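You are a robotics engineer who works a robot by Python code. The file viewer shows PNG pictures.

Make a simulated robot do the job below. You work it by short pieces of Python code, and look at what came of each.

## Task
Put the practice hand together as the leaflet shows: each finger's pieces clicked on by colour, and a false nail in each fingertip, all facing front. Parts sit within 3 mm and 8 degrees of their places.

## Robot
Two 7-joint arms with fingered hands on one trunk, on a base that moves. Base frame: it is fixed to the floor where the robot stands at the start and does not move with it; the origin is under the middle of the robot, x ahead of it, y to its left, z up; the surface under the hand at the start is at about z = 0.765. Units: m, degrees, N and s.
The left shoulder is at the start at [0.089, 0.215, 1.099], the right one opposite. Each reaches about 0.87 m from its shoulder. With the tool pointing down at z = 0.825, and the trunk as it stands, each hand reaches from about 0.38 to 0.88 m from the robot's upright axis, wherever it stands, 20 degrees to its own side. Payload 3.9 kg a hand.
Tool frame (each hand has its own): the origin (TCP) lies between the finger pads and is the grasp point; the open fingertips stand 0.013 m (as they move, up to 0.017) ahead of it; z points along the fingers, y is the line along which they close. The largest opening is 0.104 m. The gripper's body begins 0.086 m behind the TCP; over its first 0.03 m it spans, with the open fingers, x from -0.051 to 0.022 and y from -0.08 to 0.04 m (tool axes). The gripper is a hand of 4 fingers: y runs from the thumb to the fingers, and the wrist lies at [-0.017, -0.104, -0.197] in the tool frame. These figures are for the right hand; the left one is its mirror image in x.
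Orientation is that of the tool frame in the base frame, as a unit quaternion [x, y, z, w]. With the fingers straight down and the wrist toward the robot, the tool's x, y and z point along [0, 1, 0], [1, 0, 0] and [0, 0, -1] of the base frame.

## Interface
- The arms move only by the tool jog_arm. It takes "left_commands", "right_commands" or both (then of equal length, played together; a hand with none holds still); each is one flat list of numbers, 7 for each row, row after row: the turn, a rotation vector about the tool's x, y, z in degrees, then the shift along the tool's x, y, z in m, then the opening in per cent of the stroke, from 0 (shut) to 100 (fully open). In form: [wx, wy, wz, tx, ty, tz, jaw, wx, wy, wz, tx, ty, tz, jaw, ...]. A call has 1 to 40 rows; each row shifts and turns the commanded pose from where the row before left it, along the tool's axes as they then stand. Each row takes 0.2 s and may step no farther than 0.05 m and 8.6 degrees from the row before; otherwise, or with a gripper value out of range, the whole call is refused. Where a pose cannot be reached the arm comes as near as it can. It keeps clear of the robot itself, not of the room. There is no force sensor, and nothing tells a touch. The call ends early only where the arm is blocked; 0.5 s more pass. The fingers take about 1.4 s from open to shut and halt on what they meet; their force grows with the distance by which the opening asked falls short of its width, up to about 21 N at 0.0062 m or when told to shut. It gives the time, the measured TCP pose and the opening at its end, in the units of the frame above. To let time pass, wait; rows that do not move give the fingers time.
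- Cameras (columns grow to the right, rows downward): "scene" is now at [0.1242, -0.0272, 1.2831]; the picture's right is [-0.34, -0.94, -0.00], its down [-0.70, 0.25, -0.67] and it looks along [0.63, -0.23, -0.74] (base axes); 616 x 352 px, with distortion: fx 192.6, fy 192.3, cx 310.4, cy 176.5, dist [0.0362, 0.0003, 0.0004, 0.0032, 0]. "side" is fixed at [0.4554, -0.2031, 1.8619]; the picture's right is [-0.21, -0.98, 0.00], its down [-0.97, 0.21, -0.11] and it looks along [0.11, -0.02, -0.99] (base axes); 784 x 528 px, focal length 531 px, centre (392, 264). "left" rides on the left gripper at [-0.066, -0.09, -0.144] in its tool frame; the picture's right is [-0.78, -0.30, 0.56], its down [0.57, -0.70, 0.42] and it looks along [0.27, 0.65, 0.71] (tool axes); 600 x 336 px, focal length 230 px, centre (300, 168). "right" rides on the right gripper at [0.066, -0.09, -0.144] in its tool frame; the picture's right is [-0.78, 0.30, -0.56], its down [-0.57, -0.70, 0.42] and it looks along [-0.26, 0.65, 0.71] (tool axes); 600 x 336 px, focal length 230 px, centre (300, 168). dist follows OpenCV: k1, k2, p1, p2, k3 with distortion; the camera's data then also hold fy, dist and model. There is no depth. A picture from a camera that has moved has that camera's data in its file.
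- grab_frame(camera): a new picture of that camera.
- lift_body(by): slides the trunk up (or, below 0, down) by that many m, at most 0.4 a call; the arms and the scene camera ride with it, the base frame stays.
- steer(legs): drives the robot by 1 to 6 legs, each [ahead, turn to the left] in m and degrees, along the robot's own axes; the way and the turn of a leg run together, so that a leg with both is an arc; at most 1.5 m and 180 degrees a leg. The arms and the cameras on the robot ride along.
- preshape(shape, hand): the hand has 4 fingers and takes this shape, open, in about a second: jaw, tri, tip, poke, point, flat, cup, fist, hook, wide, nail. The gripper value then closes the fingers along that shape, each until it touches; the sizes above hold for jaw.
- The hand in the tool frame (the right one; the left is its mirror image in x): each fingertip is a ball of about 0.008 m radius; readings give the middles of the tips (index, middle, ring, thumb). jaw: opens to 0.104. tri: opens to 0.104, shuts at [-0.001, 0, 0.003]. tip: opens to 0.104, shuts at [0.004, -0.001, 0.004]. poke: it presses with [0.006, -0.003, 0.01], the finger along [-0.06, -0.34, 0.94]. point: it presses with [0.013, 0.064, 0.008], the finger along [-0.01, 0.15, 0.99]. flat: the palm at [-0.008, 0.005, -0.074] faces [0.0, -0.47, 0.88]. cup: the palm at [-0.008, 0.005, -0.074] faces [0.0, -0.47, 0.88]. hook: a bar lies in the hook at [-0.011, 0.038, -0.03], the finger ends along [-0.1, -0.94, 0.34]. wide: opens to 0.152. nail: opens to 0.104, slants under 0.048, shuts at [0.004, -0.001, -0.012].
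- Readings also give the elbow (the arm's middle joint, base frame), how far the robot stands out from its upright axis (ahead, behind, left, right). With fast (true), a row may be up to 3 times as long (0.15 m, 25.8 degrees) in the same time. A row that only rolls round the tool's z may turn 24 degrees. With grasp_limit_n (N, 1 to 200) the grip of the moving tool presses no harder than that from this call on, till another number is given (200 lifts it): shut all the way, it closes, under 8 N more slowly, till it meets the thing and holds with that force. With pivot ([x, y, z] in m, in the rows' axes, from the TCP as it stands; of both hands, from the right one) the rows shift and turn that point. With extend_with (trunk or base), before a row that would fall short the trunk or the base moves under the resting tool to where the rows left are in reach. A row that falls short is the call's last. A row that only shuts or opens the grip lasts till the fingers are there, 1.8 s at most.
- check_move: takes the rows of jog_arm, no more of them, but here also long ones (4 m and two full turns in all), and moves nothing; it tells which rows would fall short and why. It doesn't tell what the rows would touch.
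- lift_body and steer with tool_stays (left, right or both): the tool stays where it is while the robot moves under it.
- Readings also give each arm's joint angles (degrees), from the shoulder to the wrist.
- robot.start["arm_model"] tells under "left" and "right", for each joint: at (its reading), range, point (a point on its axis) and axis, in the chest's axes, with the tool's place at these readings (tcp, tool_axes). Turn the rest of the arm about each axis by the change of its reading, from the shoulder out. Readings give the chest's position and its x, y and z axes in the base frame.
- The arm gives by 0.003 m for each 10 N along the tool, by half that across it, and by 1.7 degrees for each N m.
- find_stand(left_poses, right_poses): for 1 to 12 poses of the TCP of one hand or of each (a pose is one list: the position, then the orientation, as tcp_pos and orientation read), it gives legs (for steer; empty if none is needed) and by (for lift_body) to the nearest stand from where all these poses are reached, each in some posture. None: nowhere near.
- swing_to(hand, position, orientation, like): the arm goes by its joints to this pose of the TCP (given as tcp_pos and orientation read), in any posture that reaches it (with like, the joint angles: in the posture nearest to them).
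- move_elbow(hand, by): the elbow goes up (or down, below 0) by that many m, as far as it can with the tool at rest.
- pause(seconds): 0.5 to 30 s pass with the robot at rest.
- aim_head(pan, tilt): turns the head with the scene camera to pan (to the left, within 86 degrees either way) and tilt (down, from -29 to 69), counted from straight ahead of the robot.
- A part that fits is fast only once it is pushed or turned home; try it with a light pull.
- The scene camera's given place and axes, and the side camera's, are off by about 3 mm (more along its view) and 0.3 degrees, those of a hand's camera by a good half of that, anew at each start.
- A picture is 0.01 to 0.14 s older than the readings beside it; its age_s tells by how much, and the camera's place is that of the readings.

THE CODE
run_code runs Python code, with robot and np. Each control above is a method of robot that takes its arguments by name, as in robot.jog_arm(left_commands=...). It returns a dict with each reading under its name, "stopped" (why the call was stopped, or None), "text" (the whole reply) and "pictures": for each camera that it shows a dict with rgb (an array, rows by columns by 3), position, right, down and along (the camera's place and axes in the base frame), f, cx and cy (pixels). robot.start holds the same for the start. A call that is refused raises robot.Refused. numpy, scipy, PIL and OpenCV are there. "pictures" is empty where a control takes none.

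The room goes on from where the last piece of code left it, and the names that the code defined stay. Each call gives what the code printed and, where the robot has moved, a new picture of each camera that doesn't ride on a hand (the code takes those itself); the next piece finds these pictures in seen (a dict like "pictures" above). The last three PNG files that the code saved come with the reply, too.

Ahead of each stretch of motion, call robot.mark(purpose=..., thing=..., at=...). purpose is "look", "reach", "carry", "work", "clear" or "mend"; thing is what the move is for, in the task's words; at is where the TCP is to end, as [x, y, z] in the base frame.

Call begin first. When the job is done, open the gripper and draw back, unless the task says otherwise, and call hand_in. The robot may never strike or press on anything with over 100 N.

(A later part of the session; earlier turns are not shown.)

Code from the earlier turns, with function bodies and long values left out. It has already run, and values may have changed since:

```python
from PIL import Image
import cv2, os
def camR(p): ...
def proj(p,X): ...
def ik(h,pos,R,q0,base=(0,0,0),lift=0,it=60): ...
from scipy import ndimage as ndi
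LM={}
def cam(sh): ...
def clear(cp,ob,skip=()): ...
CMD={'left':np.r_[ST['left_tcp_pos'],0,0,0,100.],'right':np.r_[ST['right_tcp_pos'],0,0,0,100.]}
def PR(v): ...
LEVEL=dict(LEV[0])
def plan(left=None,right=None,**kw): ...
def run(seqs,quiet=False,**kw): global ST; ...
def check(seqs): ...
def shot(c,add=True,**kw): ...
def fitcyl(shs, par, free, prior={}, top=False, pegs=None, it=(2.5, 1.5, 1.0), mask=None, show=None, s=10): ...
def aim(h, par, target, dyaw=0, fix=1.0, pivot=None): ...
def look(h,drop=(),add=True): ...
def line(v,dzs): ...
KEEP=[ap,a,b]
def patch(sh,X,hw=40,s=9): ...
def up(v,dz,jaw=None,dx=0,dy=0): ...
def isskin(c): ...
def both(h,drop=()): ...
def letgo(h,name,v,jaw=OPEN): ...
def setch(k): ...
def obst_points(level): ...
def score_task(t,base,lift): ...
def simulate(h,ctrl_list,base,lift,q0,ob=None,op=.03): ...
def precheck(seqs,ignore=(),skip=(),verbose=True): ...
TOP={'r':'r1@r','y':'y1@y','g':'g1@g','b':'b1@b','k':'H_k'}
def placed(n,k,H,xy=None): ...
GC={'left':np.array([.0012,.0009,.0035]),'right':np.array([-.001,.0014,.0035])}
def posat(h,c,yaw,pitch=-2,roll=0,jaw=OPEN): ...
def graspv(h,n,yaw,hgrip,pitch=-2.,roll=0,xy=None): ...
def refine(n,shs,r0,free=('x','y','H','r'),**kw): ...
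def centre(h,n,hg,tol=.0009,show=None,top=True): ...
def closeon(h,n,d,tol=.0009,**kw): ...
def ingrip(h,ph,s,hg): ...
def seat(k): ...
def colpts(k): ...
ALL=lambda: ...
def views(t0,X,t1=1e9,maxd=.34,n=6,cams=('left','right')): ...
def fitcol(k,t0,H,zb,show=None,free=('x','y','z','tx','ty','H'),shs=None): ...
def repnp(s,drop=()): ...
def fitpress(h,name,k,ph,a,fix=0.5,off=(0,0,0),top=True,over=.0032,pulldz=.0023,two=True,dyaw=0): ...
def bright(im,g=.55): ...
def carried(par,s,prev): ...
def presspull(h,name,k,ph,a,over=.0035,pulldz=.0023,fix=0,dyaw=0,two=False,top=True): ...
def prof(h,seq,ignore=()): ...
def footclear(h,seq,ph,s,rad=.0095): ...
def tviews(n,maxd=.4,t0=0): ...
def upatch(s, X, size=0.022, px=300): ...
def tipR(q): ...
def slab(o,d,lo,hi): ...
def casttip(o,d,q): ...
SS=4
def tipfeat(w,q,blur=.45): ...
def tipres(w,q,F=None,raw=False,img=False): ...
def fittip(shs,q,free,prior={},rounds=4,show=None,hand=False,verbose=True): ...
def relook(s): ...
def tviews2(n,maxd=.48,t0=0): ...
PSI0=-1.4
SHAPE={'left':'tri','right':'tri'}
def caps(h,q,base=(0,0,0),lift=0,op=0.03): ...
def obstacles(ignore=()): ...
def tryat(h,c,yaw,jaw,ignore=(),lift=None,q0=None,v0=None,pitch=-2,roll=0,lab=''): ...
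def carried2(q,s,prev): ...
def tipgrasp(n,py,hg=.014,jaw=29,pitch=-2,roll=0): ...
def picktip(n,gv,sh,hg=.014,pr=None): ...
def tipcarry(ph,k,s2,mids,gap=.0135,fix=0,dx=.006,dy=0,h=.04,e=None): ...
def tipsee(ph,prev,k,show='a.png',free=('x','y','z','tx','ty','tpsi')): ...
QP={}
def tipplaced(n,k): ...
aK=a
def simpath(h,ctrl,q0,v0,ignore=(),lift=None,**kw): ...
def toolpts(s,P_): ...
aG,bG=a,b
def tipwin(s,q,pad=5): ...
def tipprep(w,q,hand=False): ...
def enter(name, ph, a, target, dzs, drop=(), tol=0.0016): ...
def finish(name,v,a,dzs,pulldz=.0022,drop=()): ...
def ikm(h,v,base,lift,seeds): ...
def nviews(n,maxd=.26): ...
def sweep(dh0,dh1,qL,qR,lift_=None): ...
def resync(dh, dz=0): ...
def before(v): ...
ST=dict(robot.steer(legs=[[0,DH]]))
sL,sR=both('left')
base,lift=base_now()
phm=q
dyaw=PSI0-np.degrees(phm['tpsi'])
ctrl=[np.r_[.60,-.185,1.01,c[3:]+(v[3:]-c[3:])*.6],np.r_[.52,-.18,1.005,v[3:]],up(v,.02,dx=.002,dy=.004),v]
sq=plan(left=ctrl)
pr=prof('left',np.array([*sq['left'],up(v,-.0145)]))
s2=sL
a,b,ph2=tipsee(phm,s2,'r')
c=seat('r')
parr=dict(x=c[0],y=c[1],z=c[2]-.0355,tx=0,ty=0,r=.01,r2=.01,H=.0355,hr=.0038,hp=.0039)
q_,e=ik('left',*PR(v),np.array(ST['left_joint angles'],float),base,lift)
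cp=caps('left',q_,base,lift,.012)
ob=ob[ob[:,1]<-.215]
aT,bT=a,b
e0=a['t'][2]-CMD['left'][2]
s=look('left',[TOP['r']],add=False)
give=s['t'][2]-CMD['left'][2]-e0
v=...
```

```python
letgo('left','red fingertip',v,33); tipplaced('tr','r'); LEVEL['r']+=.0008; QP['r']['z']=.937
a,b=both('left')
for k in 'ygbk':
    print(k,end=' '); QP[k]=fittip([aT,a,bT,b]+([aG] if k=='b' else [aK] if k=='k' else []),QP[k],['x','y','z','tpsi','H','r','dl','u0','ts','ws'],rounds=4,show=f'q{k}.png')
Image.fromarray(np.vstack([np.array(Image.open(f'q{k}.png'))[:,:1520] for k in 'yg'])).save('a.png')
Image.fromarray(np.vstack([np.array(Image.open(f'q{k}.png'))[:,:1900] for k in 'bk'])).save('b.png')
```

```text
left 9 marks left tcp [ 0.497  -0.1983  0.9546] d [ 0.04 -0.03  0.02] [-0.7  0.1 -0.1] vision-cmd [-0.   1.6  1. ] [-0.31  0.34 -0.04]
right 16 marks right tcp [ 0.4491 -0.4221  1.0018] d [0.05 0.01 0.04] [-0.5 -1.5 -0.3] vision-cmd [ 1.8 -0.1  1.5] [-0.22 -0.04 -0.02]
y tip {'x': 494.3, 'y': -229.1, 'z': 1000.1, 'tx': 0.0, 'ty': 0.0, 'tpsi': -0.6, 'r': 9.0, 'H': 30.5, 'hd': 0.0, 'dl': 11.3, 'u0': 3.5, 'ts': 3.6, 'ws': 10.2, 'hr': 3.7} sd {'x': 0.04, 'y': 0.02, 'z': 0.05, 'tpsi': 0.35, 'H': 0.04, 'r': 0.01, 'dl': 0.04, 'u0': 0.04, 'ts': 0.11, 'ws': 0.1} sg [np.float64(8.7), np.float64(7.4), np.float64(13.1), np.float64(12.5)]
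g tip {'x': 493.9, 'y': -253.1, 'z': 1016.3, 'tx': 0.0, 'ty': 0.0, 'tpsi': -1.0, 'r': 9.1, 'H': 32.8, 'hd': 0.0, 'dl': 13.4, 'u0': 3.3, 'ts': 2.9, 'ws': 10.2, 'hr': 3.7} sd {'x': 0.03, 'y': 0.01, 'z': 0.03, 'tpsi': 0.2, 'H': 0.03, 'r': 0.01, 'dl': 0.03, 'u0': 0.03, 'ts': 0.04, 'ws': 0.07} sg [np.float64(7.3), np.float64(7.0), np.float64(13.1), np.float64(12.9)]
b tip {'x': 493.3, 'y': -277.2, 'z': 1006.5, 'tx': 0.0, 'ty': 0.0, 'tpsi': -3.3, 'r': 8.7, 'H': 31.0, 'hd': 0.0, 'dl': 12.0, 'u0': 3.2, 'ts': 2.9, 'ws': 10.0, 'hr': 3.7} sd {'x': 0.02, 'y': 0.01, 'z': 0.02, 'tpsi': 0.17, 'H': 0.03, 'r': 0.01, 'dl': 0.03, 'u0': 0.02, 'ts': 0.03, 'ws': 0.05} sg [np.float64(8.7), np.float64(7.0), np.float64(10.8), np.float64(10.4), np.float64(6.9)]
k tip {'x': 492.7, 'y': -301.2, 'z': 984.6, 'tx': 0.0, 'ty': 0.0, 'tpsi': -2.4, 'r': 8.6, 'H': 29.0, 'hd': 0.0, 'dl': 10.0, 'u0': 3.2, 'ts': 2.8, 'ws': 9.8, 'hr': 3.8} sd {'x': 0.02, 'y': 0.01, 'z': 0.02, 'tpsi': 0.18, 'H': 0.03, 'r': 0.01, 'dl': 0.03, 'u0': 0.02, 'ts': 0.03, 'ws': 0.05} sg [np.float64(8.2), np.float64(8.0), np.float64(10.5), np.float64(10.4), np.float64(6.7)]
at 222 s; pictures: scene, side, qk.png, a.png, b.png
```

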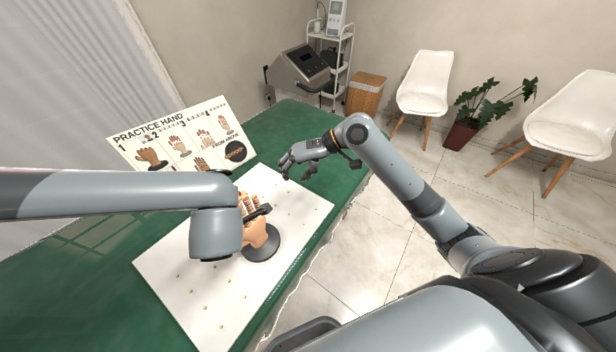

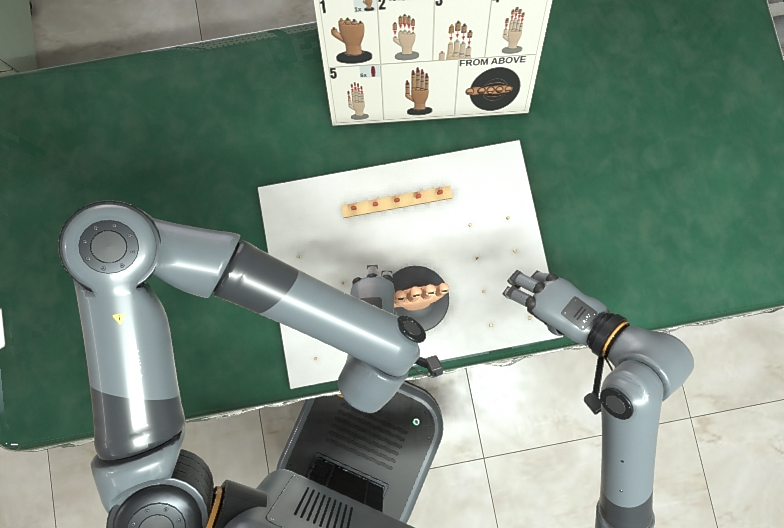

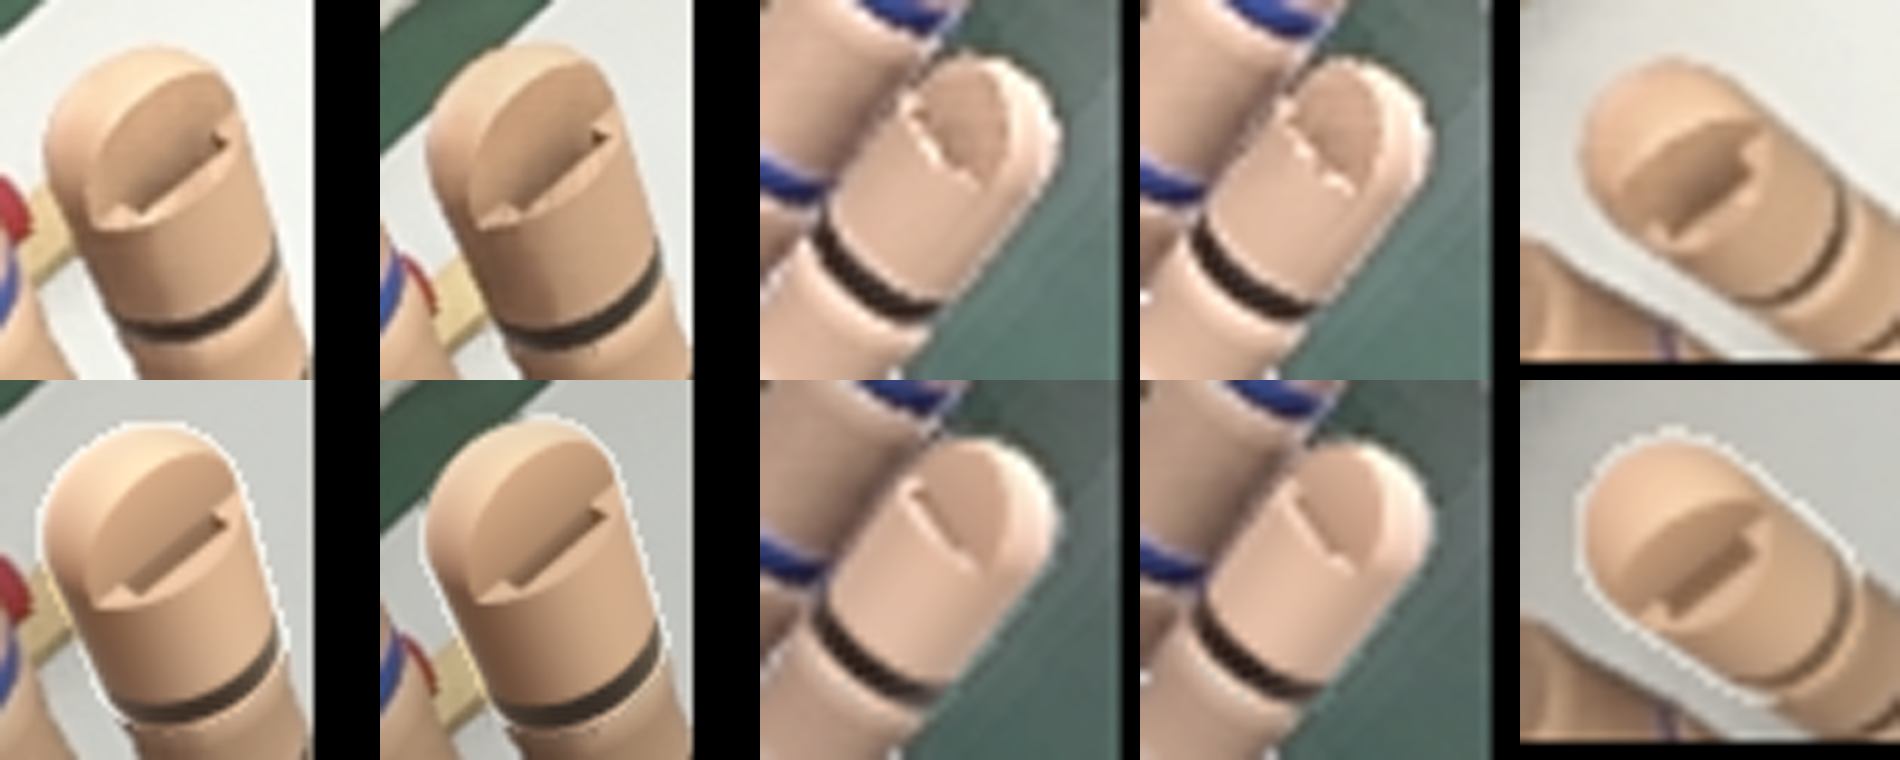

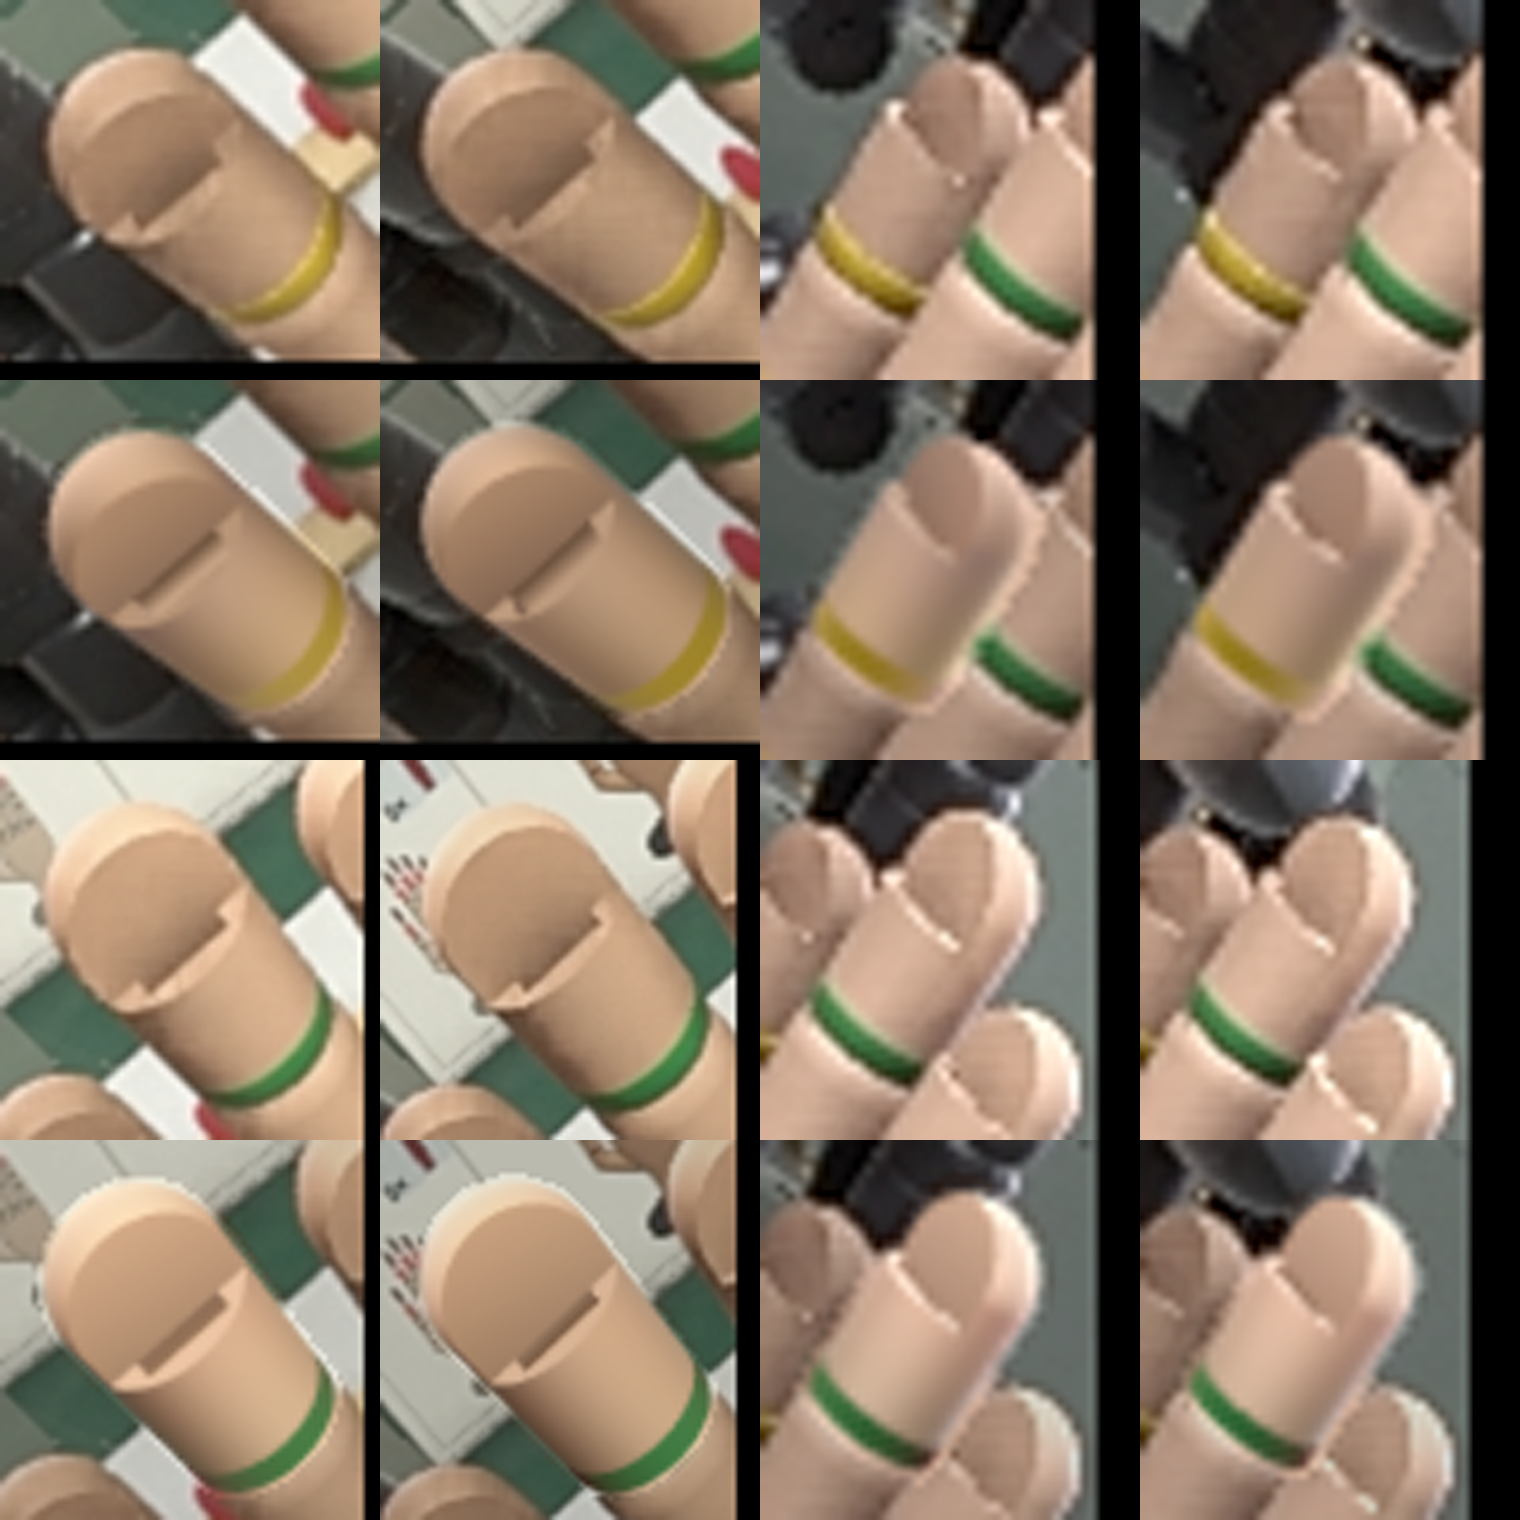

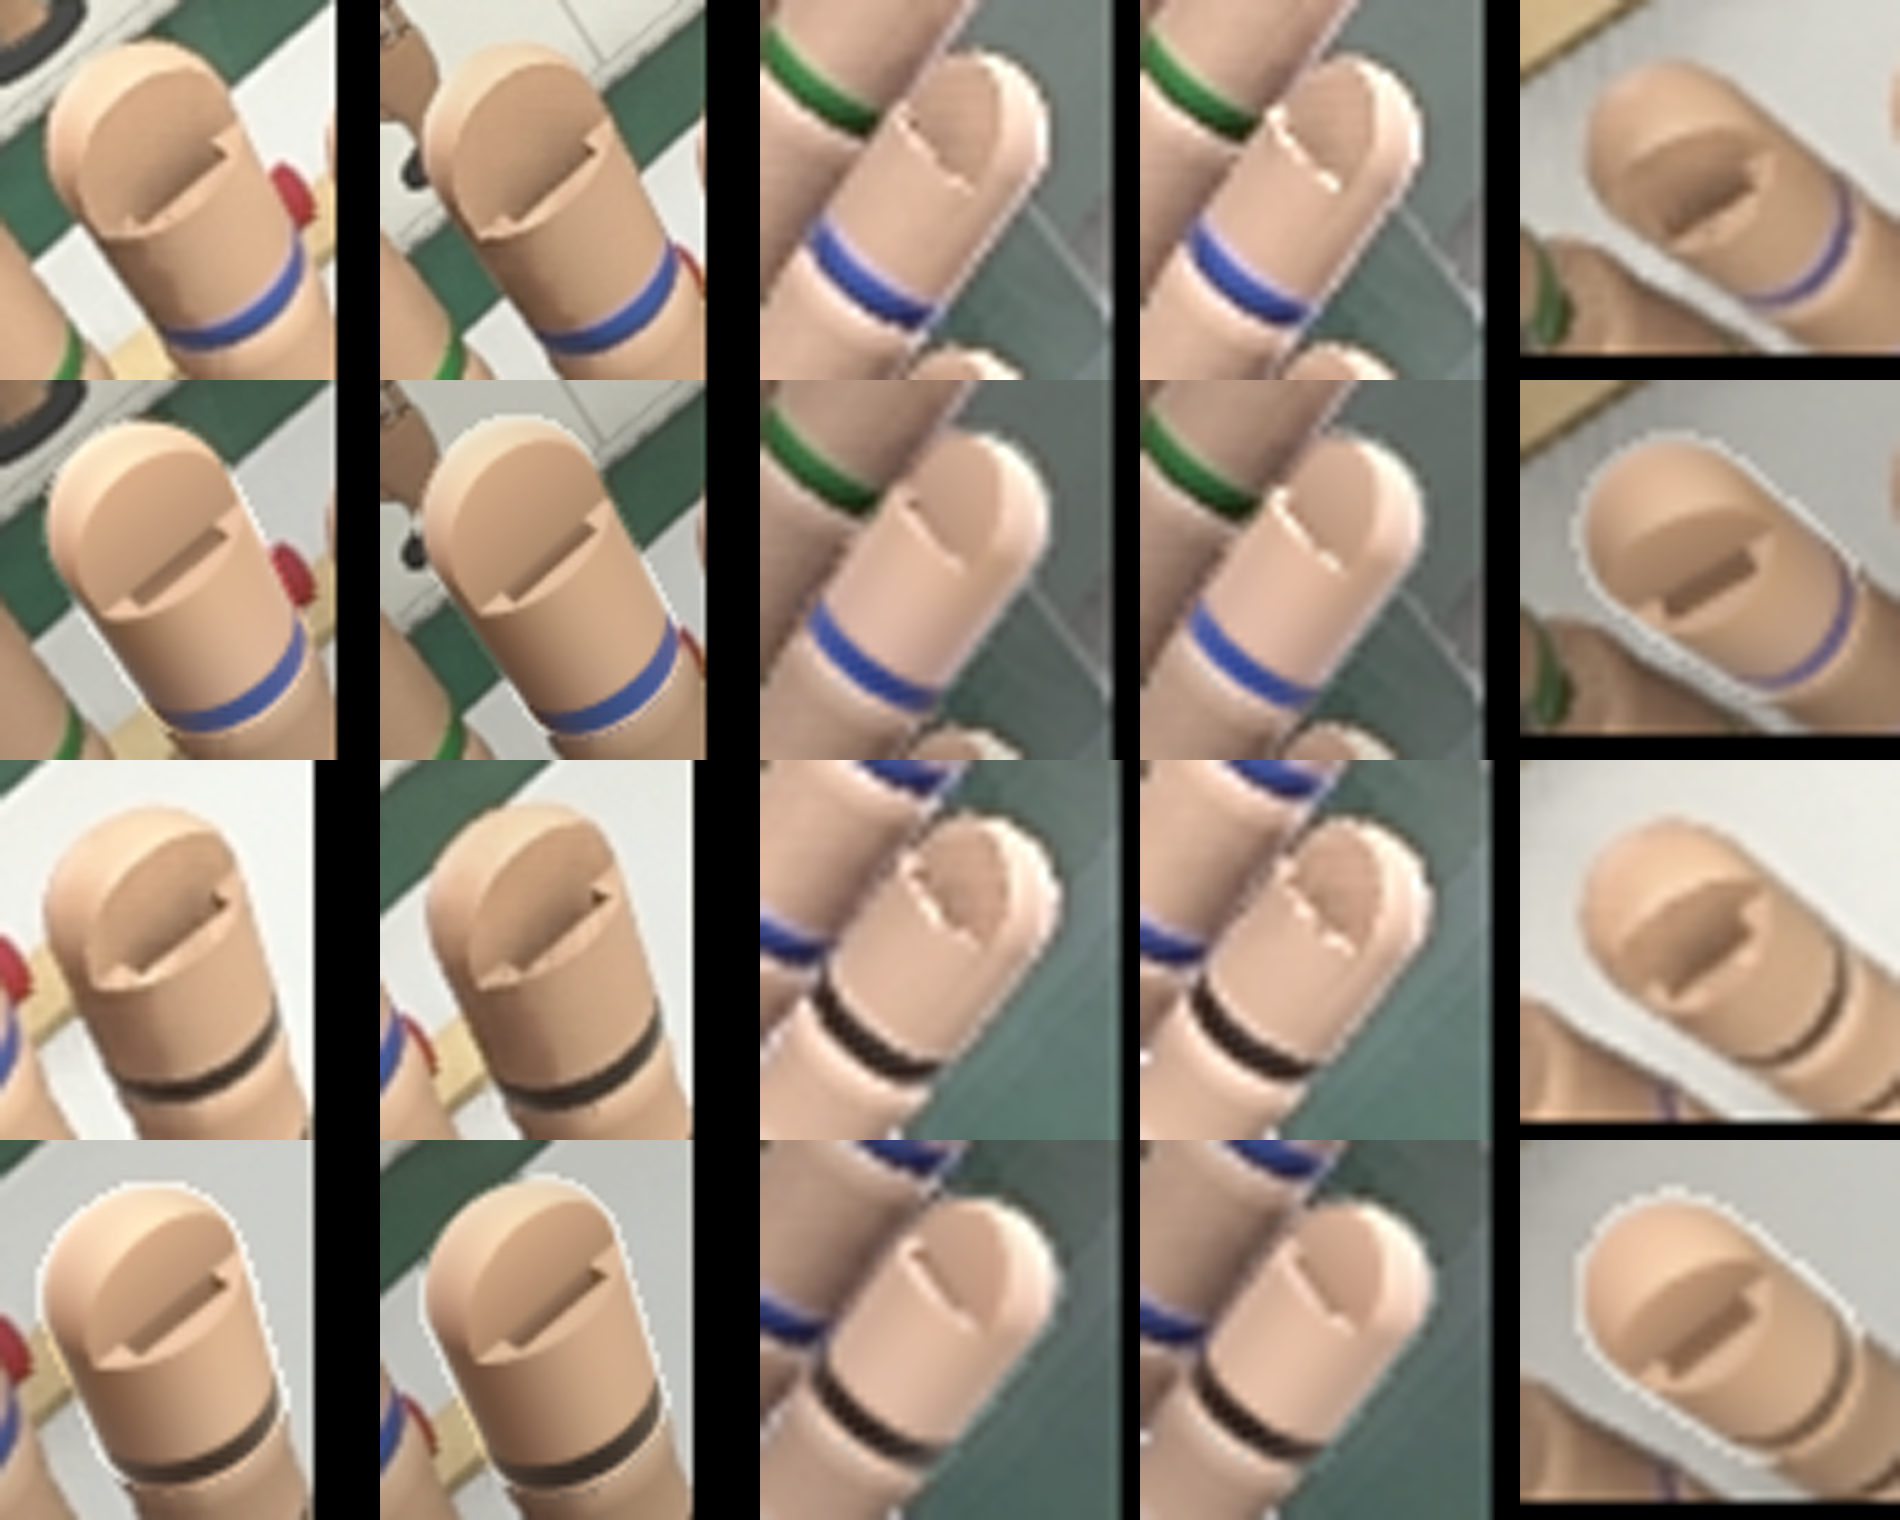

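```python
QP['y']['ts']=.0029; QP['y']['u0']=.0033
NZ=np.array([-.005,-.002,0,.004,.009,.015,.020,.025,.028,.030])
def nailpoly(q):
    z=NZ.copy(); z[0]=-q['root']; z[1]=-q['root']*.45; z[-1]=q['top']; return np.array([q[f'w{i}'] for i in range(len(z))]),z
def castnail(o,d,q):
    hw,z=nailpoly(q); N=[[1,0,0],[-1,0,0],[0,0,1],[0,0,-1]]; C=[q['th']/2,q['th']/2,z[-1],-z[0]]
    for i in range(len(z)-1):
        n=np.array([z[i+1]-z[i],-(hw[i+1]-hw[i])]); n/=np.linalg.norm(n)
        for sg in(1,-1): N.append([0,sg*n[0],n[1]]); C.append(n@[hw[i],z[i]])
    N=np.array(N,float); C=np.array(C); den=d@N.T; num=C-N@o
    with np.errstate(divide='ignore',invalid='ignore'): t=num/den
    tin=np.where(den<0,t,-9); t0=tin.max(1); k=tin.argmax(1); t1=np.where(den>0,t,9).min(1); hit=t0<t1
    return hit,k,(o+d*t0[:,None])*hit[:,None],N[k]
def nailwin(s,q,pad=5):
    p=s.get('cam_') or cam(s); B=np.array([q['x'],q['y'],q['z']]); R=tipR(q); hw,z=nailpoly(q)
    uv=proj(p,np.array([[0,sg*w,z_] for w,z_ in zip(hw,z) for sg in(1,-1)])@R.T+B); Hh,W=s['p']['rgb'].shape[:2]
    x0,y0=np.maximum(np.floor(uv.min(0))-pad,0).astype(int); x1,y1=np.minimum(np.ceil(uv.max(0))+pad,[W,Hh]).astype(int)
    gx,gy=np.meshgrid(x0+(np.arange((x1-x0)*SS)+.5)/SS,y0+(np.arange((y1-y0)*SS)+.5)/SS)
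    rs=np.random.RandomState(1); gx=gx+(rs.rand(*gx.shape)-.5)/SS; gy=gy+(rs.rand(*gx.shape)-.5)/SS
    x=(gx-p['cx'])/p['f']; y=(gy-p['cy'])/p.get('fy',p['f'])
    d=np.c_[x.ravel(),y.ravel(),np.ones(x.size)]@camR(p); d/=np.linalg.norm(d,axis=1,keepdims=True)
    return dict(o=p['position'],d=d,sh=(y1-y0,x1-x0),img=s['p']['rgb'][y0:y1,x0:x1].astype(float),x0=x0,y0=y0,p=p,cam=s['cam'])
def nailfeat(w,q,blur=.45,clip=None):
    B=np.array([q['x'],q['y'],q['z']]); R=tipR(q); hit,k,X,n=castnail(R.T@(w['o']-B),w['d']@R,q)
    f=hit*(k<2)*1.; r=hit*(k>=2)*1.; zz=X[:,2]/.03
    cols=[~hit,f,f*zz,f*zz*zz,f*X[:,1]/.006,r,r*n[:,1],r*n[:,2]]
    if clip is not None: cols=[hit*((X@R.T)[:,2]+B[2]<clip)]
    F=np.stack(cols,1).astype('f4'); h,wd=w['sh']; F=F.reshape(h,SS,wd,SS,-1).mean((1,3))
    return ndi.gaussian_filter(F,(blur,blur,0),mode='nearest')
def redness(I): return (I[...,0]-I[...,1])/(I[...,0]+I[...,1]+8)
def nailres(w,q,F=None,raw=False,img=False):
    F=nailfeat(w,q) if F is None else F; m=w['m']; Y=(w['img']-F[...,:1]*w['bg'])[m]; A=F[m][:,1:].astype(float); W=w['w'][:,None]
    Aw=A*W; lam=np.diag([1e-3,.3,.3,1,1.5,1.5,1.5]); c0=np.zeros((7,3)); c0[0]=c0[4]=w['col']; c=np.linalg.solve(Aw.T@Aw+lam,Aw.T@(Y*W)+lam@c0)
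    if img: return np.clip(F[...,1:]@c+F[...,:1]*w['bg'],0,255)
    r=Y-A@c
    return r if raw else (r*W/w['sg']).ravel()
def nailprep(w,q,clip=None,hand=False):
    F=nailfeat(w,q); cov=1-F[...,0]; I=w['img']; red=redness(I)>.27
    out=~ndi.binary_dilation(cov>.3,iterations=1)&~red
    wt=ndi.gaussian_filter(out*1.,1.)+1e-3*ndi.gaussian_filter(out*1.,4)+1e-12
    w['bg']=np.stack([(ndi.gaussian_filter(I[...,c]*out,1.)+1e-3*ndi.gaussian_filter(I[...,c]*out,4))/wt for c in range(3)],-1)
    m=ndi.binary_dilation(cov>.3,iterations=1); core=red&(cov>.7); w['col']=I[core].mean(0) if core.any() else np.array([150,50,60.])
    if clip is not None: m&=~ndi.binary_dilation(nailfeat(w,q,clip=clip)[...,0]>.25,iterations=1)
    if hand:
        grey=(redness(I)<.16)&(I.mean(-1)<140)&(cov>.8); grey=ndi.binary_opening(grey,np.ones((2,2))); m&=~ndi.binary_dilation(grey,iterations=2)
    w['m']=m; w['w']=np.ones(m.sum())
    for _ in range(3):
        r=nailres(w,q,F,raw=True); e=np.linalg.norm(r,axis=1); sg=max(np.median(e),4); w['w']=1/np.sqrt(1+(e/(3*sg))**2); w['sg']=sg
def fitnail(shs,q,free,prior={},rounds=4,show=None,hand=False,clip=None,verbose=True,px=380):
    q=dict(q); ang=lambda k:k in('tx','ty','tpsi'); step=np.array([np.radians(3) if k=='tpsi' else np.radians(.7) if ang(k) else 2e-4 for k in free])
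    for rd in range(rounds):
        ws=[nailwin(s,q) for s in shs]
        for w in ws: nailprep(w,q,clip,hand)
        ws=[w for w in ws if w['m'].sum()>15]
        f=lambda q:np.concatenate([nailres(w,q) for w in ws]+[[3*(q[k]-m)/sd for k,(m,sd) in prior.items()]])
        for it in range(2):
            r=f(q); J=np.stack([(f({**q,k:q[k]+h})-f({**q,k:q[k]-h}))/2 for k,h in zip(free,step)],1)
            Hs=J.T@J; dx=-np.linalg.solve(Hs+.05*np.eye(len(free)),J.T@r); dx/=max(1,np.abs(dx).max()/4); best=(r@r,q)
            for al in (1.6,1,.4):
                q2={**q,**{k:q[k]+al*x*h for k,x,h in zip(free,dx,step)}}; r2=f(q2)
                if r2@r2<best[0]: best=(r2@r2,q2)
            q=best[1]
    sd=3*np.sqrt(np.diag(np.linalg.pinv(Hs)))*step*np.sqrt(best[0]/len(r))
    if verbose: print('nail',{k:round(float(q[k])*(57.296 if ang(k) else 1e3),2 if k[0]=='w' or k=='th' else 1) for k in dict.fromkeys(['x','y','z','tx','ty','tpsi']+list(free))},'sd',{k:round(float(v)*(57.3 if ang(k) else 1e3),2) for k,v in zip(free,sd) if k[0]!='w'},'sg',[round(float(w['sg']),1) for w in ws])
    if show:
        cols=[]
        for s in shs:
            w=nailwin(s,q); nailprep(w,q,clip,hand); M=nailres(w,q,img=True); M=np.where(w['m'][...,None],M,w['img']*.7); n=max(w['sh'])
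            pad=lambda a:cv2.resize(np.pad(a.astype(np.uint8),((0,n-a.shape[0]),(0,n-a.shape[1]),(0,0))),(px,px),interpolation=cv2.INTER_CUBIC)
            A_=np.ascontiguousarray(pad(w['img'])); hw,z=nailpoly(q); P_=np.array([[q['th']/2,w_,z_] for w_,z_ in list(zip(hw,z))+list(zip(-hw[::-1],z[::-1]))])@tipR(q).T+[q['x'],q['y'],q['z']]
            for uv in (proj(w['p'],P_)-[w['x0'],w['y0']])*px/n: cv2.circle(A_,(int(uv[0]),int(uv[1])),1,(0,255,255),-1)
            cols.append(bright(np.vstack([A_,pad(M)]),.75))
        Image.fromarray(np.hstack(cols)).save(show)
    return q
RACKZ=.787
NS=dict(root=.005,top=.030,th=.002,**{f'w{i}':w*1e-3 for i,w in enumerate([3.5,4.1,4.5,5.4,5.8,5.6,4.9,3.6,2.2,.8])})
q=dict(x=LM['n0'][0]+.0012,y=LM['n0'][1],z=RACKZ,tx=0,ty=-.07,tpsi=np.radians(-1.4),**NS)
vs=nviews('n0')[:4]
q=fitnail(vs,q,['x','y','z','tx','ty','tpsi'],clip=RACKZ+.0005,rounds=3)
q=fitnail(vs,q,['x','y','z','tx','ty','tpsi','th']+[f'w{i}' for i in range(2,10)],clip=RACKZ+.0005,rounds=4,show='a.png',prior={f'w{i}':(NS[f'w{i}'],.001) for i in range(2,10)}); q_n0=q
```

```text
nail {'x': 700.4, 'y': -180.3, 'z': 787.2, 'tx': 0.2, 'ty': -0.7, 'tpsi': -1.5} sd {'x': 0.03, 'y': 0.03, 'z': 0.04, 'tx': 0.1, 'ty': 0.1, 'tpsi': 0.19} sg [11.2, 12.0, 5.5, 6.4]
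nail {'x': 700.2, 'y': -180.2, 'z': 786.8, 'tx': 0.2, 'ty': -0.3, 'tpsi': -1.3, 'th': 1.86, 'w2': 4.46, 'w3': 5.36, 'w4': 5.82, 'w5': 5.79, 'w6': 5.3, 'w7': 4.1, 'w8': 3.01, 'w9': 0.78} sd {'x': 0.03, 'y': 0.03, 'z': 0.04, 'tx': 0.09, 'ty': 0.09, 'tpsi': 0.19, 'th': 0.02} sg [9.8, 10.9, 5.8, 6.7]
at 222 s; pictures: a.png
```

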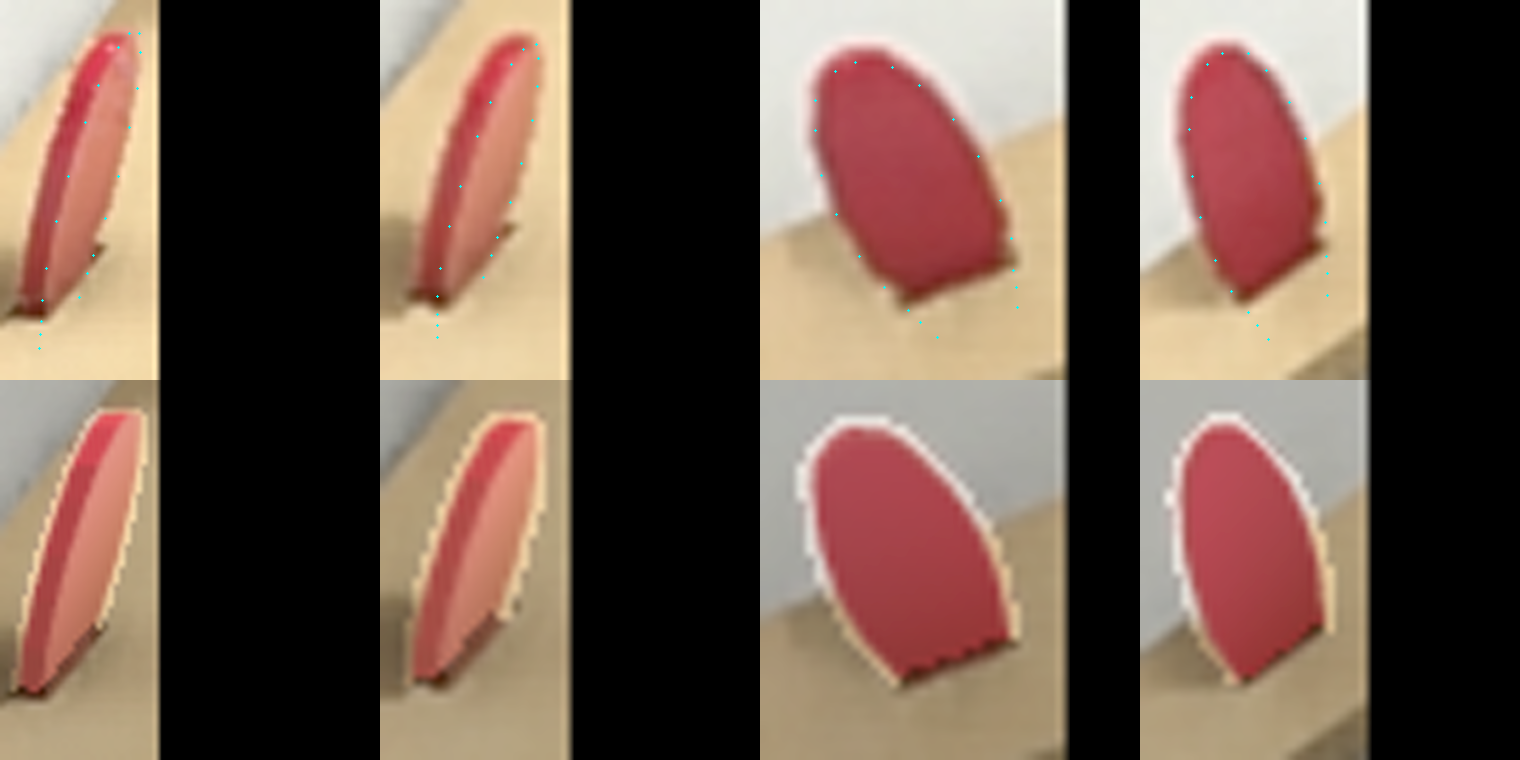

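```python
NS.update({k:q_n0[k] for k in NS if k[0]=='w' and k not in('w0','w1')}); NS['th']=.00195
QN={}
for n in ['n0','n1','n2','n3','n4']:
    vs=[s for s in nviews(n,.34) if not(s['cam']=='left' and proj(cam(s),LM[n])[0][0]<345 and proj(cam(s),LM[n])[0][1]>105)][:7]
    q=dict(x=LM[n][0],y=LM[n][1],z=.7868,tx=0,ty=0,tpsi=np.radians(-1.4),**NS)
    print(n,end=' '); QN[n]=fitnail(vs,q,['x','y','z','tx','ty','tpsi'],clip=RACKZ+.0005,rounds=3)
SHAPE['left']='tip'; GC['left']=np.array([-.0035,-.0005,.0037])
for dh,dl in ((0,0),(0,.06),(0,.12),(6,.06),(-6,.1)):
  b_=(base[0],base[1],base[2]+dh)
  for yaw,pitch,roll in ((25,-8,0),(25,-8,-10),(25,-8,-20),(35,-14,-15)):
    o=[]
    for n in ('n0','n4'):
        r1=ikm('left',posat('left',[*LM[n][:2],.810],yaw,pitch,roll),b_,lift+dl,[[87,40,-98,80,-120,72,-70]]); o.append(f'{n} {r1[0]:.0f}j{r1[3]}')
    for k in 'kgyr':
        r1=ikm('left',posat('left',[QP[k]['x']-.005,QP[k]['y'],QP[k]['z']+.055],yaw,pitch,roll),b_,lift+dl,[[104,55,-90,118,-106,98,-50]]); o.append(f'{k} {r1[0]:.0f}j{r1[3]}')
    print(dh,dl,(yaw,pitch,roll),' '.join(o))
```

```text
n0 nail {'x': 700.3, 'y': -180.3, 'z': 786.9, 'tx': -0.0, 'ty': -0.3, 'tpsi': -0.9} sd {'x': 0.02, 'y': 0.02, 'z': 0.03, 'tx': 0.07, 'ty': 0.08, 'tpsi': 0.14} sg [9.7, 11.8, 6.0, 7.0, 7.3, 8.3, 10.3]
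n1 nail {'x': 699.2, 'y': -225.2, 'z': 787.0, 'tx': 0.1, 'ty': -0.6, 'tpsi': -0.6} sd {'x': 0.03, 'y': 0.02, 'z': 0.03, 'tx': 0.07, 'ty': 0.09, 'tpsi': 0.19} sg [5.0, 12.3, 7.7, 5.7, 8.0, 9.7, 8.2]
n2 nail {'x': 698.3, 'y': -270.1, 'z': 786.8, 'tx': 0.1, 'ty': -0.6, 'tpsi': -1.1} sd {'x': 0.03, 'y': 0.02, 'z': 0.02, 'tx': 0.07, 'ty': 0.08, 'tpsi': 0.18} sg [4.8, 5.7, 8.7, 10.0, 11.1, 7.8, 12.9]
n3 nail {'x': 697.4, 'y': -315.0, 'z': 787.1, 'tx': 0.3, 'ty': -1.1, 'tpsi': -1.8} sd {'x': 0.06, 'y': 0.04, 'z': 0.05, 'tx': 0.12, 'ty': 0.17, 'tpsi': 0.54} sg [7.9, 9.2, 10.1, 10.9, 9.6]
n4 nail {'x': 696.2, 'y': -360.1, 'z': 787.1, 'tx': -0.0, 'ty': -1.0, 'tpsi': -1.9} sd {'x': 0.06, 'y': 0.04, 'z': 0.05, 'tx': 0.13, 'ty': 0.17, 'tpsi': 0.53} sg [7.3, 7.8, 11.4]
0 0 (25, -8, 0) n0 34j6 n4 34j6 k 3j6 g 3j6 y 3j6 r 6j6
0 0 (25, -8, -10) n0 28j5 n4 36j5 k 6j6 g 4j6 y 4j6 r 7j6
0 0 (25, -8, -20) n0 19j5 n4 29j5 k 7j6 g 5j6 y 5j6 r 7j6
0 0 (35, -14, -15) n0 27j6 n4 29j6 k 3j6 g 3j6 y 3j6 r 3j6
0 0.06 (25, -8, 0) n0 33j5 n4 18j4 k 7j6 g 5j6 y 6j6 r 9j6
0 0.06 (25, -8, -10) n0 25j5 n4 33j5 k 9j6 g 7j6 y 7j6 r 10j6
0 0.06 (25, -8, -20) n0 15j5 n4 25j5 k 9j6 g 7j6 y 7j6 r 9j6
0 0.06 (35, -14, -15) n0 25j5 n4 21j4 k 3j6 g 3j6 y 3j6 r 3j6
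0 0.12 (25, -8, 0) n0 31j5 n4 -78j5 k 10j6 g 8j6 y 9j6 r 12j6
0 0.12 (25, -8, -10) n0 22j5 n4 2j4 k 12j6 g 9j6 y 10j6 r 13j6
0 0.12 (25, -8, -20) n0 11j5 n4 22j5 k 12j6 g 9j6 y 9j6 r 11j6
0 0.12 (35, -14, -15) n0 22j5 n4 -61j5 k 4j6 g 3j6 y 3j6 r 4j6
6 0.06 (25, -8, 0) n0 33j5 n4 -20j4 k 8j6 g 6j6 y 6j6 r 10j6
6 0.06 (25, -8, -10) n0 25j5 n4 21j2 k 10j6 g 8j6 y 8j6 r 11j6
6 0.06 (25, -8, -20) n0 16j5 n4 24j5 k 11j6 g 9j6 y 9j6 r 10j6
6 0.06 (35, -14, -15) n0 24j5 n4 -15j4 k 3j6 g 3j6 y 3j6 r 3j6
-6 0.1 (25, -8, 0) n0 32j5 n4 19j4 k 8j6 g 6j6 y 7j6 r 11j6
-6 0.1 (25, -8, -10) n0 23j5 n4 32j5 k 10j6 g 8j6 y 8j6 r 11j6
-6 0.1 (25, -8, -20) n0 13j5 n4 24j5 k 10j6 g 7j6 y 7j6 r 9j6
-6 0.1 (35, -14, -15) n0 24j5 n4 19j4 k 3j6 g 3j6 y 4j6 r 3j6
at 222 s; pictures: none, as the robot has not moved
```

```python
for n in QN: QN[n].update(tx=0,ty=np.radians(-.4),tpsi=np.radians(-1.3),z=.7869)
def nailgrasp(n,hg,yaw=22,pitch=-2,roll=-10,jaw=14):
    q=QN[n]; return posat('left',[q['x'],q['y'],q['z']+hg],yaw,pitch,roll,jaw)
SHAPE['left']='tri'; c=CMD['left']; mid=np.array([.62,-.205,1.0,8,-2,-4,33.])
q1,seq1=simpath('left',[up(c,.036,dy=.002),[.525,-.188,1.018,-3,-2,-1,33],mid],ST['left_joint angles'],c)
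SHAPE['left']='tip'; gv=nailgrasp('n4',.0225); hv=up(gv,.034); hv[:3]-=[-.0003,.0008,.001]
q2,seq2=simpath('left',[[.675,-.31,.94,18,-2,-8,50],up(hv,.035,dx=-.003,dy=.006,jaw=18),hv],q1,up(mid,0,100))
q3,_=simpath('left',[gv],q2,hv,['n4'])
for yaw,pitch,roll in ((22,-2,-10),(27,-2,-10),(27,-6,-10)):
    for k in 'kbgyr':
        tryat('left',[QP[k]['x']-.0047,QP[k]['y'],QP[k]['z']+.0192+.0235],yaw,0,q0=[104,55,-90,118,-106,98,-50],v0=np.array([.5,-.25,1.08,10,-2,-10,0]),pitch=pitch,roll=roll,lab=k)
```

```text
clear 4palm1 4th2 10th2 17th1 31th1 54thb 65thb
margin 13j4 12j4 12j4 17j4 22j4 26j4 27j4 | max dq 5 arms 139 [  94.   67.  -92.  117. -118.   87.  -62.]
clear 45th1 49th1 57j7 53j7 54j7 52wrist 44i3 26th2 20th2
margin 28j4 29j6 29j6 30j6 32j6 34j6 37j6 38j5 38j5 | max dq 10 arms 46 [  80.   27.  -93.   62. -126.   76.  -56.]
clear 38r1 18r1 11r1
margin 37j5 36j5 36j5 | max dq 3 arms 46 [  77.   24.  -94.   57. -128.   74.  -55.]
k l yaw 22 ik 0.0 margin 13 path 10 [ 104.   37.  -90.  107. -104.  102.  -30.] arm 116 j7 hand -3.2 r1
b l yaw 22 ik 0.0 margin 12 path 9 [ 106.   42.  -88.  113. -102.  103.  -30.] arm 131 j7 hand 5.5 i3
g l yaw 22 ik 0.0 margin 11 path 9 [ 106.   47.  -88.  118. -101.  104.  -30.] arm 140 j7 hand 3.5 i3
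y l yaw 22 ik 0.0 margin 12 path 9 [ 104.   50.  -89.  123. -103.  103.  -28.] arm 129 j7 hand 5.5 i3
r l yaw 22 ik 0.0 margin 15 path 11 [  98.   50.  -95.  128. -111.  100.  -21.] arm 94 j7 hand 2.4 i3
k l yaw 27 ik 0.0 margin 11 path 8 [ 104.   35.  -90.  105. -102.  104.  -27.] arm 118 j7 hand -2.3 r1
b l yaw 27 ik 0.0 margin 10 path 8 [ 106.   41.  -89.  110. -100.  105.  -27.] arm 132 j7 hand 5.5 i3
g l yaw 27 ik 0.0 margin 9 path 7 [106.  45. -88. 115. -99. 106. -26.] arm 140 j7 hand 3.6 i3
y l yaw 27 ik 0.0 margin 10 path 8 [ 104.   48.  -89.  121. -100.  105.  -24.] arm 128 j7 hand 5.6 i3
r l yaw 27 ik 0.0 margin 13 path 10 [  98.   48.  -95.  125. -108.  102.  -18.] arm 91 j7 hand 2.4 i3
k l yaw 27 ik 0.0 margin 9 path 7 [ 105.   32.  -91.  103. -102.  106.  -26.] arm 121 j7 hand -0.1 r1
b l yaw 27 ik 0.0 margin 7 path 6 [ 107.   38.  -90.  109. -100.  108.  -25.] arm 133 j7 hand 6.3 i3
g l yaw 27 ik 0.0 margin 6 path 5 [107.  42. -89. 114. -99. 109. -24.] arm 139 j7 hand 4.3 i3
y l yaw 27 ik 0.0 margin 7 path 6 [ 106.   45.  -91.  119. -101.  108.  -22.] arm 128 j7 hand 6.3 i3
r l yaw 27 ik 0.0 margin 10 path 8 [  99.   44.  -96.  124. -108.  105.  -15.] arm 91 j7 hand 3.2 i3
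at 222 s; pictures: none, as the robot has not moved
```

```python
for yaw,pitch,roll in ((22,-6,-3),(22,-6,0),(27,-6,0),(22,-3,0),(22,-8,-3),(15,-4,0),(22,-4,3)):
  for lf in (lift,lift+.06):
    k='k'; tryat('left',[QP[k]['x']-.0047,QP[k]['y'],QP[k]['z']+.0192+.0235],yaw,0,q0=[104,55,-90,118,-106,98,-50],v0=np.array([.5,-.28,1.08,10,-2,0,0]),pitch=pitch,roll=roll,lab=f'{pitch} {roll} lift {lf:.2f}',lift=lf)
```

```text
-6 -3 lift 0.15 l yaw 22 ik 0.0 margin 9 path 5 [ 105.   32.  -91.  101. -101.  106.  -36.] arm 122 j7 hand 3.7 r1
-6 -3 lift 0.21 l yaw 22 ik 0.0 margin 12 path 8 [ 100.   28.  -95.   99. -106.  103.  -32.] arm 122 j7 hand 3.7 r1
-6 0 lift 0.15 l yaw 22 ik 0.0 margin 8 path 4 [ 105.   31.  -91.   99. -100.  107.  -39.] arm 124 j7 hand 6.0 r1
-6 0 lift 0.21 l yaw 22 ik 0.0 margin 11 path 8 [ 100.   27.  -95.   97. -105.  104.  -35.] arm 124 j7 hand 6.0 r1
-6 0 lift 0.15 l yaw 27 ik 0.0 margin 6 path 3 [105.  30. -92.  96. -97. 109. -35.] arm 126 j7 hand 6.4 r1
-6 0 lift 0.21 l yaw 27 ik 0.0 margin 9 path 7 [  99.   26.  -94.   94. -102.  106.  -33.] arm 126 j7 hand 6.4 r1
-3 0 lift 0.15 l yaw 22 ik 0.0 margin 9 path 5 [105.  33. -91.  99. -99. 106. -40.] arm 123 j7 hand 4.7 r1
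-3 0 lift 0.21 l yaw 22 ik 0.0 margin 13 path 9 [  99.   30.  -94.   98. -104.  102.  -36.] arm 123 j7 hand 4.7 r1
-8 -3 lift 0.15 l yaw 22 ik 0.0 margin 7 path 5 [ 106.   31.  -92.  100. -101.  108.  -35.] arm 123 j7 hand 4.6 r1
-8 -3 lift 0.21 l yaw 22 ik 0.0 margin 10 path 8 [ 100.   27.  -95.   98. -107.  105.  -32.] arm 123 j7 hand 4.6 r1
-4 0 lift 0.15 l yaw 15 ik 0.0 margin 11 path 7 [ 105.   35.  -91.  103. -102.  104.  -44.] arm 120 j7 hand 5.8 r1
-4 0 lift 0.21 l yaw 15 ik 0.0 margin 15 path 10 [ 100.   31.  -94.  101. -107.  100.  -40.] arm 120 j7 hand 5.8 r1
-4 3 lift 0.15 l yaw 22 ik 0.0 margin 8 path 4 [105.  32. -91.  97. -98. 107. -42.] arm 125 j7 hand 6.5 i3
-4 3 lift 0.21 l yaw 22 ik 0.0 margin 11 path 8 [  99.   28.  -94.   95. -103.  104.  -39.] arm 125 j7 hand 6.5 i3
at 222 s; pictures: none, as the robot has not moved
```

```python
SHAPE['left']='tri'; mid=np.array([.62,-.205,1.0,8,-3,0,33.]); c=CMD['left']
sq=plan(left=[up(c,.036,dy=.002),[.525,-.188,1.018,-3,-2,0,33],mid]); pr=prof('left',sq['left']); assert min(pr)>=3
robot.mark(purpose='clear',thing='red fingertip',at=[float(x) for x in mid[:3]])
run(sq,quiet=True)
gv=nailgrasp('n4',.0235,22,-5,0); hv=up(gv,.03); hv[:3]-=[-.0003,.0008,.001]
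robot.mark(purpose='reach',thing='false nail for the little finger',at=[float(x) for x in gv[:3]])
ST=dict(robot.preshape(shape='tip',hand='left')); SHAPE['left']='tip'; CMD['left'][6]=100
sT,sTr=both('left')
sq=plan(left=[[.675,-.31,.94,18,-5,0,45],up(hv,.04,dx=-.003,dy=.006,jaw=16),hv]); w,ar,e=precheck(sq); pr=prof('left',np.vstack([sq['left'],gv]),['n4']); check({'left':np.vstack([sq['left'],gv])})
assert min(pr)>=8 and ar[0]>.025
run(sq)
sL,sR=both('left')
Image.fromarray(np.vstack([cv2.resize(bright(x['p']['rgb'],.7),None,fx=2,fy=2,interpolation=cv2.INTER_LANCZOS4) for x in (sL,sR)])).save('b.png')
Image.fromarray(bright(np.hstack([patch(sL,sL['t']+[0,0,-.012],45,8),patch(sR,sL['t']+[0,0,-.012],22.5,16) if 0 else cv2.resize(patch(sR,sL['t']+[0,0,-.012],24,15),(720,720))]),.6)).save('a.png')
```

```text
4:palm1 4:th2 10:th2 17:th1 31:th1 52:thb 64:thb | joint margin 12
left 7 marks left tcp [ 0.6192 -0.2031  1.0015] d [-0.03 -0.03  0.04] [-0.6  0.3 -0.4] vision-cmd [-0.8  1.9  1.5] [-0.17  0.05 -0.05]
right 16 marks right tcp [ 0.4491 -0.4222  1.0016] d [0.07 0.01 0.07] [-0.5 -1.3 -0.3] vision-cmd [ 1.7 -0.2  1.3] [-0.18 -0.04 -0.03]
rows 27 clear {'left': (np.float64(0.0174), 'th2', 26)} arms (np.float64(0.033), 'wrist', 21) ikerr {'left': np.float64(0.0002)} {'left': [81.0, 19.0, -94.0, 49.0, -124.0, 82.0, -67.0]}
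44:th1 49:th1 54:j7 53:j7 61:j7 67:wrist 54:i3 45:i3 43:i3 20:r1 | joint margin 25
['every row is in reach']
t 227.9 chest [0.1118, -0.0394, 1.2235]
left cmd [0.6954, -0.3576, 0.8431, 22.0, -5.0, 0.0, 14.0] meas-cmd mm [-2.  -0.2  1.3] deg [ 0.01  0.46 -0.04] w 0.0161 q [81.0, 19.4, -93.6, 49.7, -123.2, 82.1, -66.9]
   tips [[-0.008, 0.0131, 0.0047], [0.0112, -0.0033, -0.0457], [0.0293, -0.0067, -0.0538], [0.0005, -0.018, 0.0028]]
left 2 marks left tcp [ 0.6931 -0.3576  0.8445] d [-0.05  0.02 -0.04] [ 0.2  0.6 -0.1] vision-cmd [-2.2  0.1  1.3] [ 0.06  0.46 -0.13]
right 16 marks right tcp [ 0.4493 -0.4222  1.0016] d [ 0.05 -0.01  0.07] [-0.4 -1.3 -0.1] vision-cmd [ 1.9 -0.2  1.3] [-0.21 -0.01 -0.02]
at 228 s; pictures: scene, side, b.png, a.png
```

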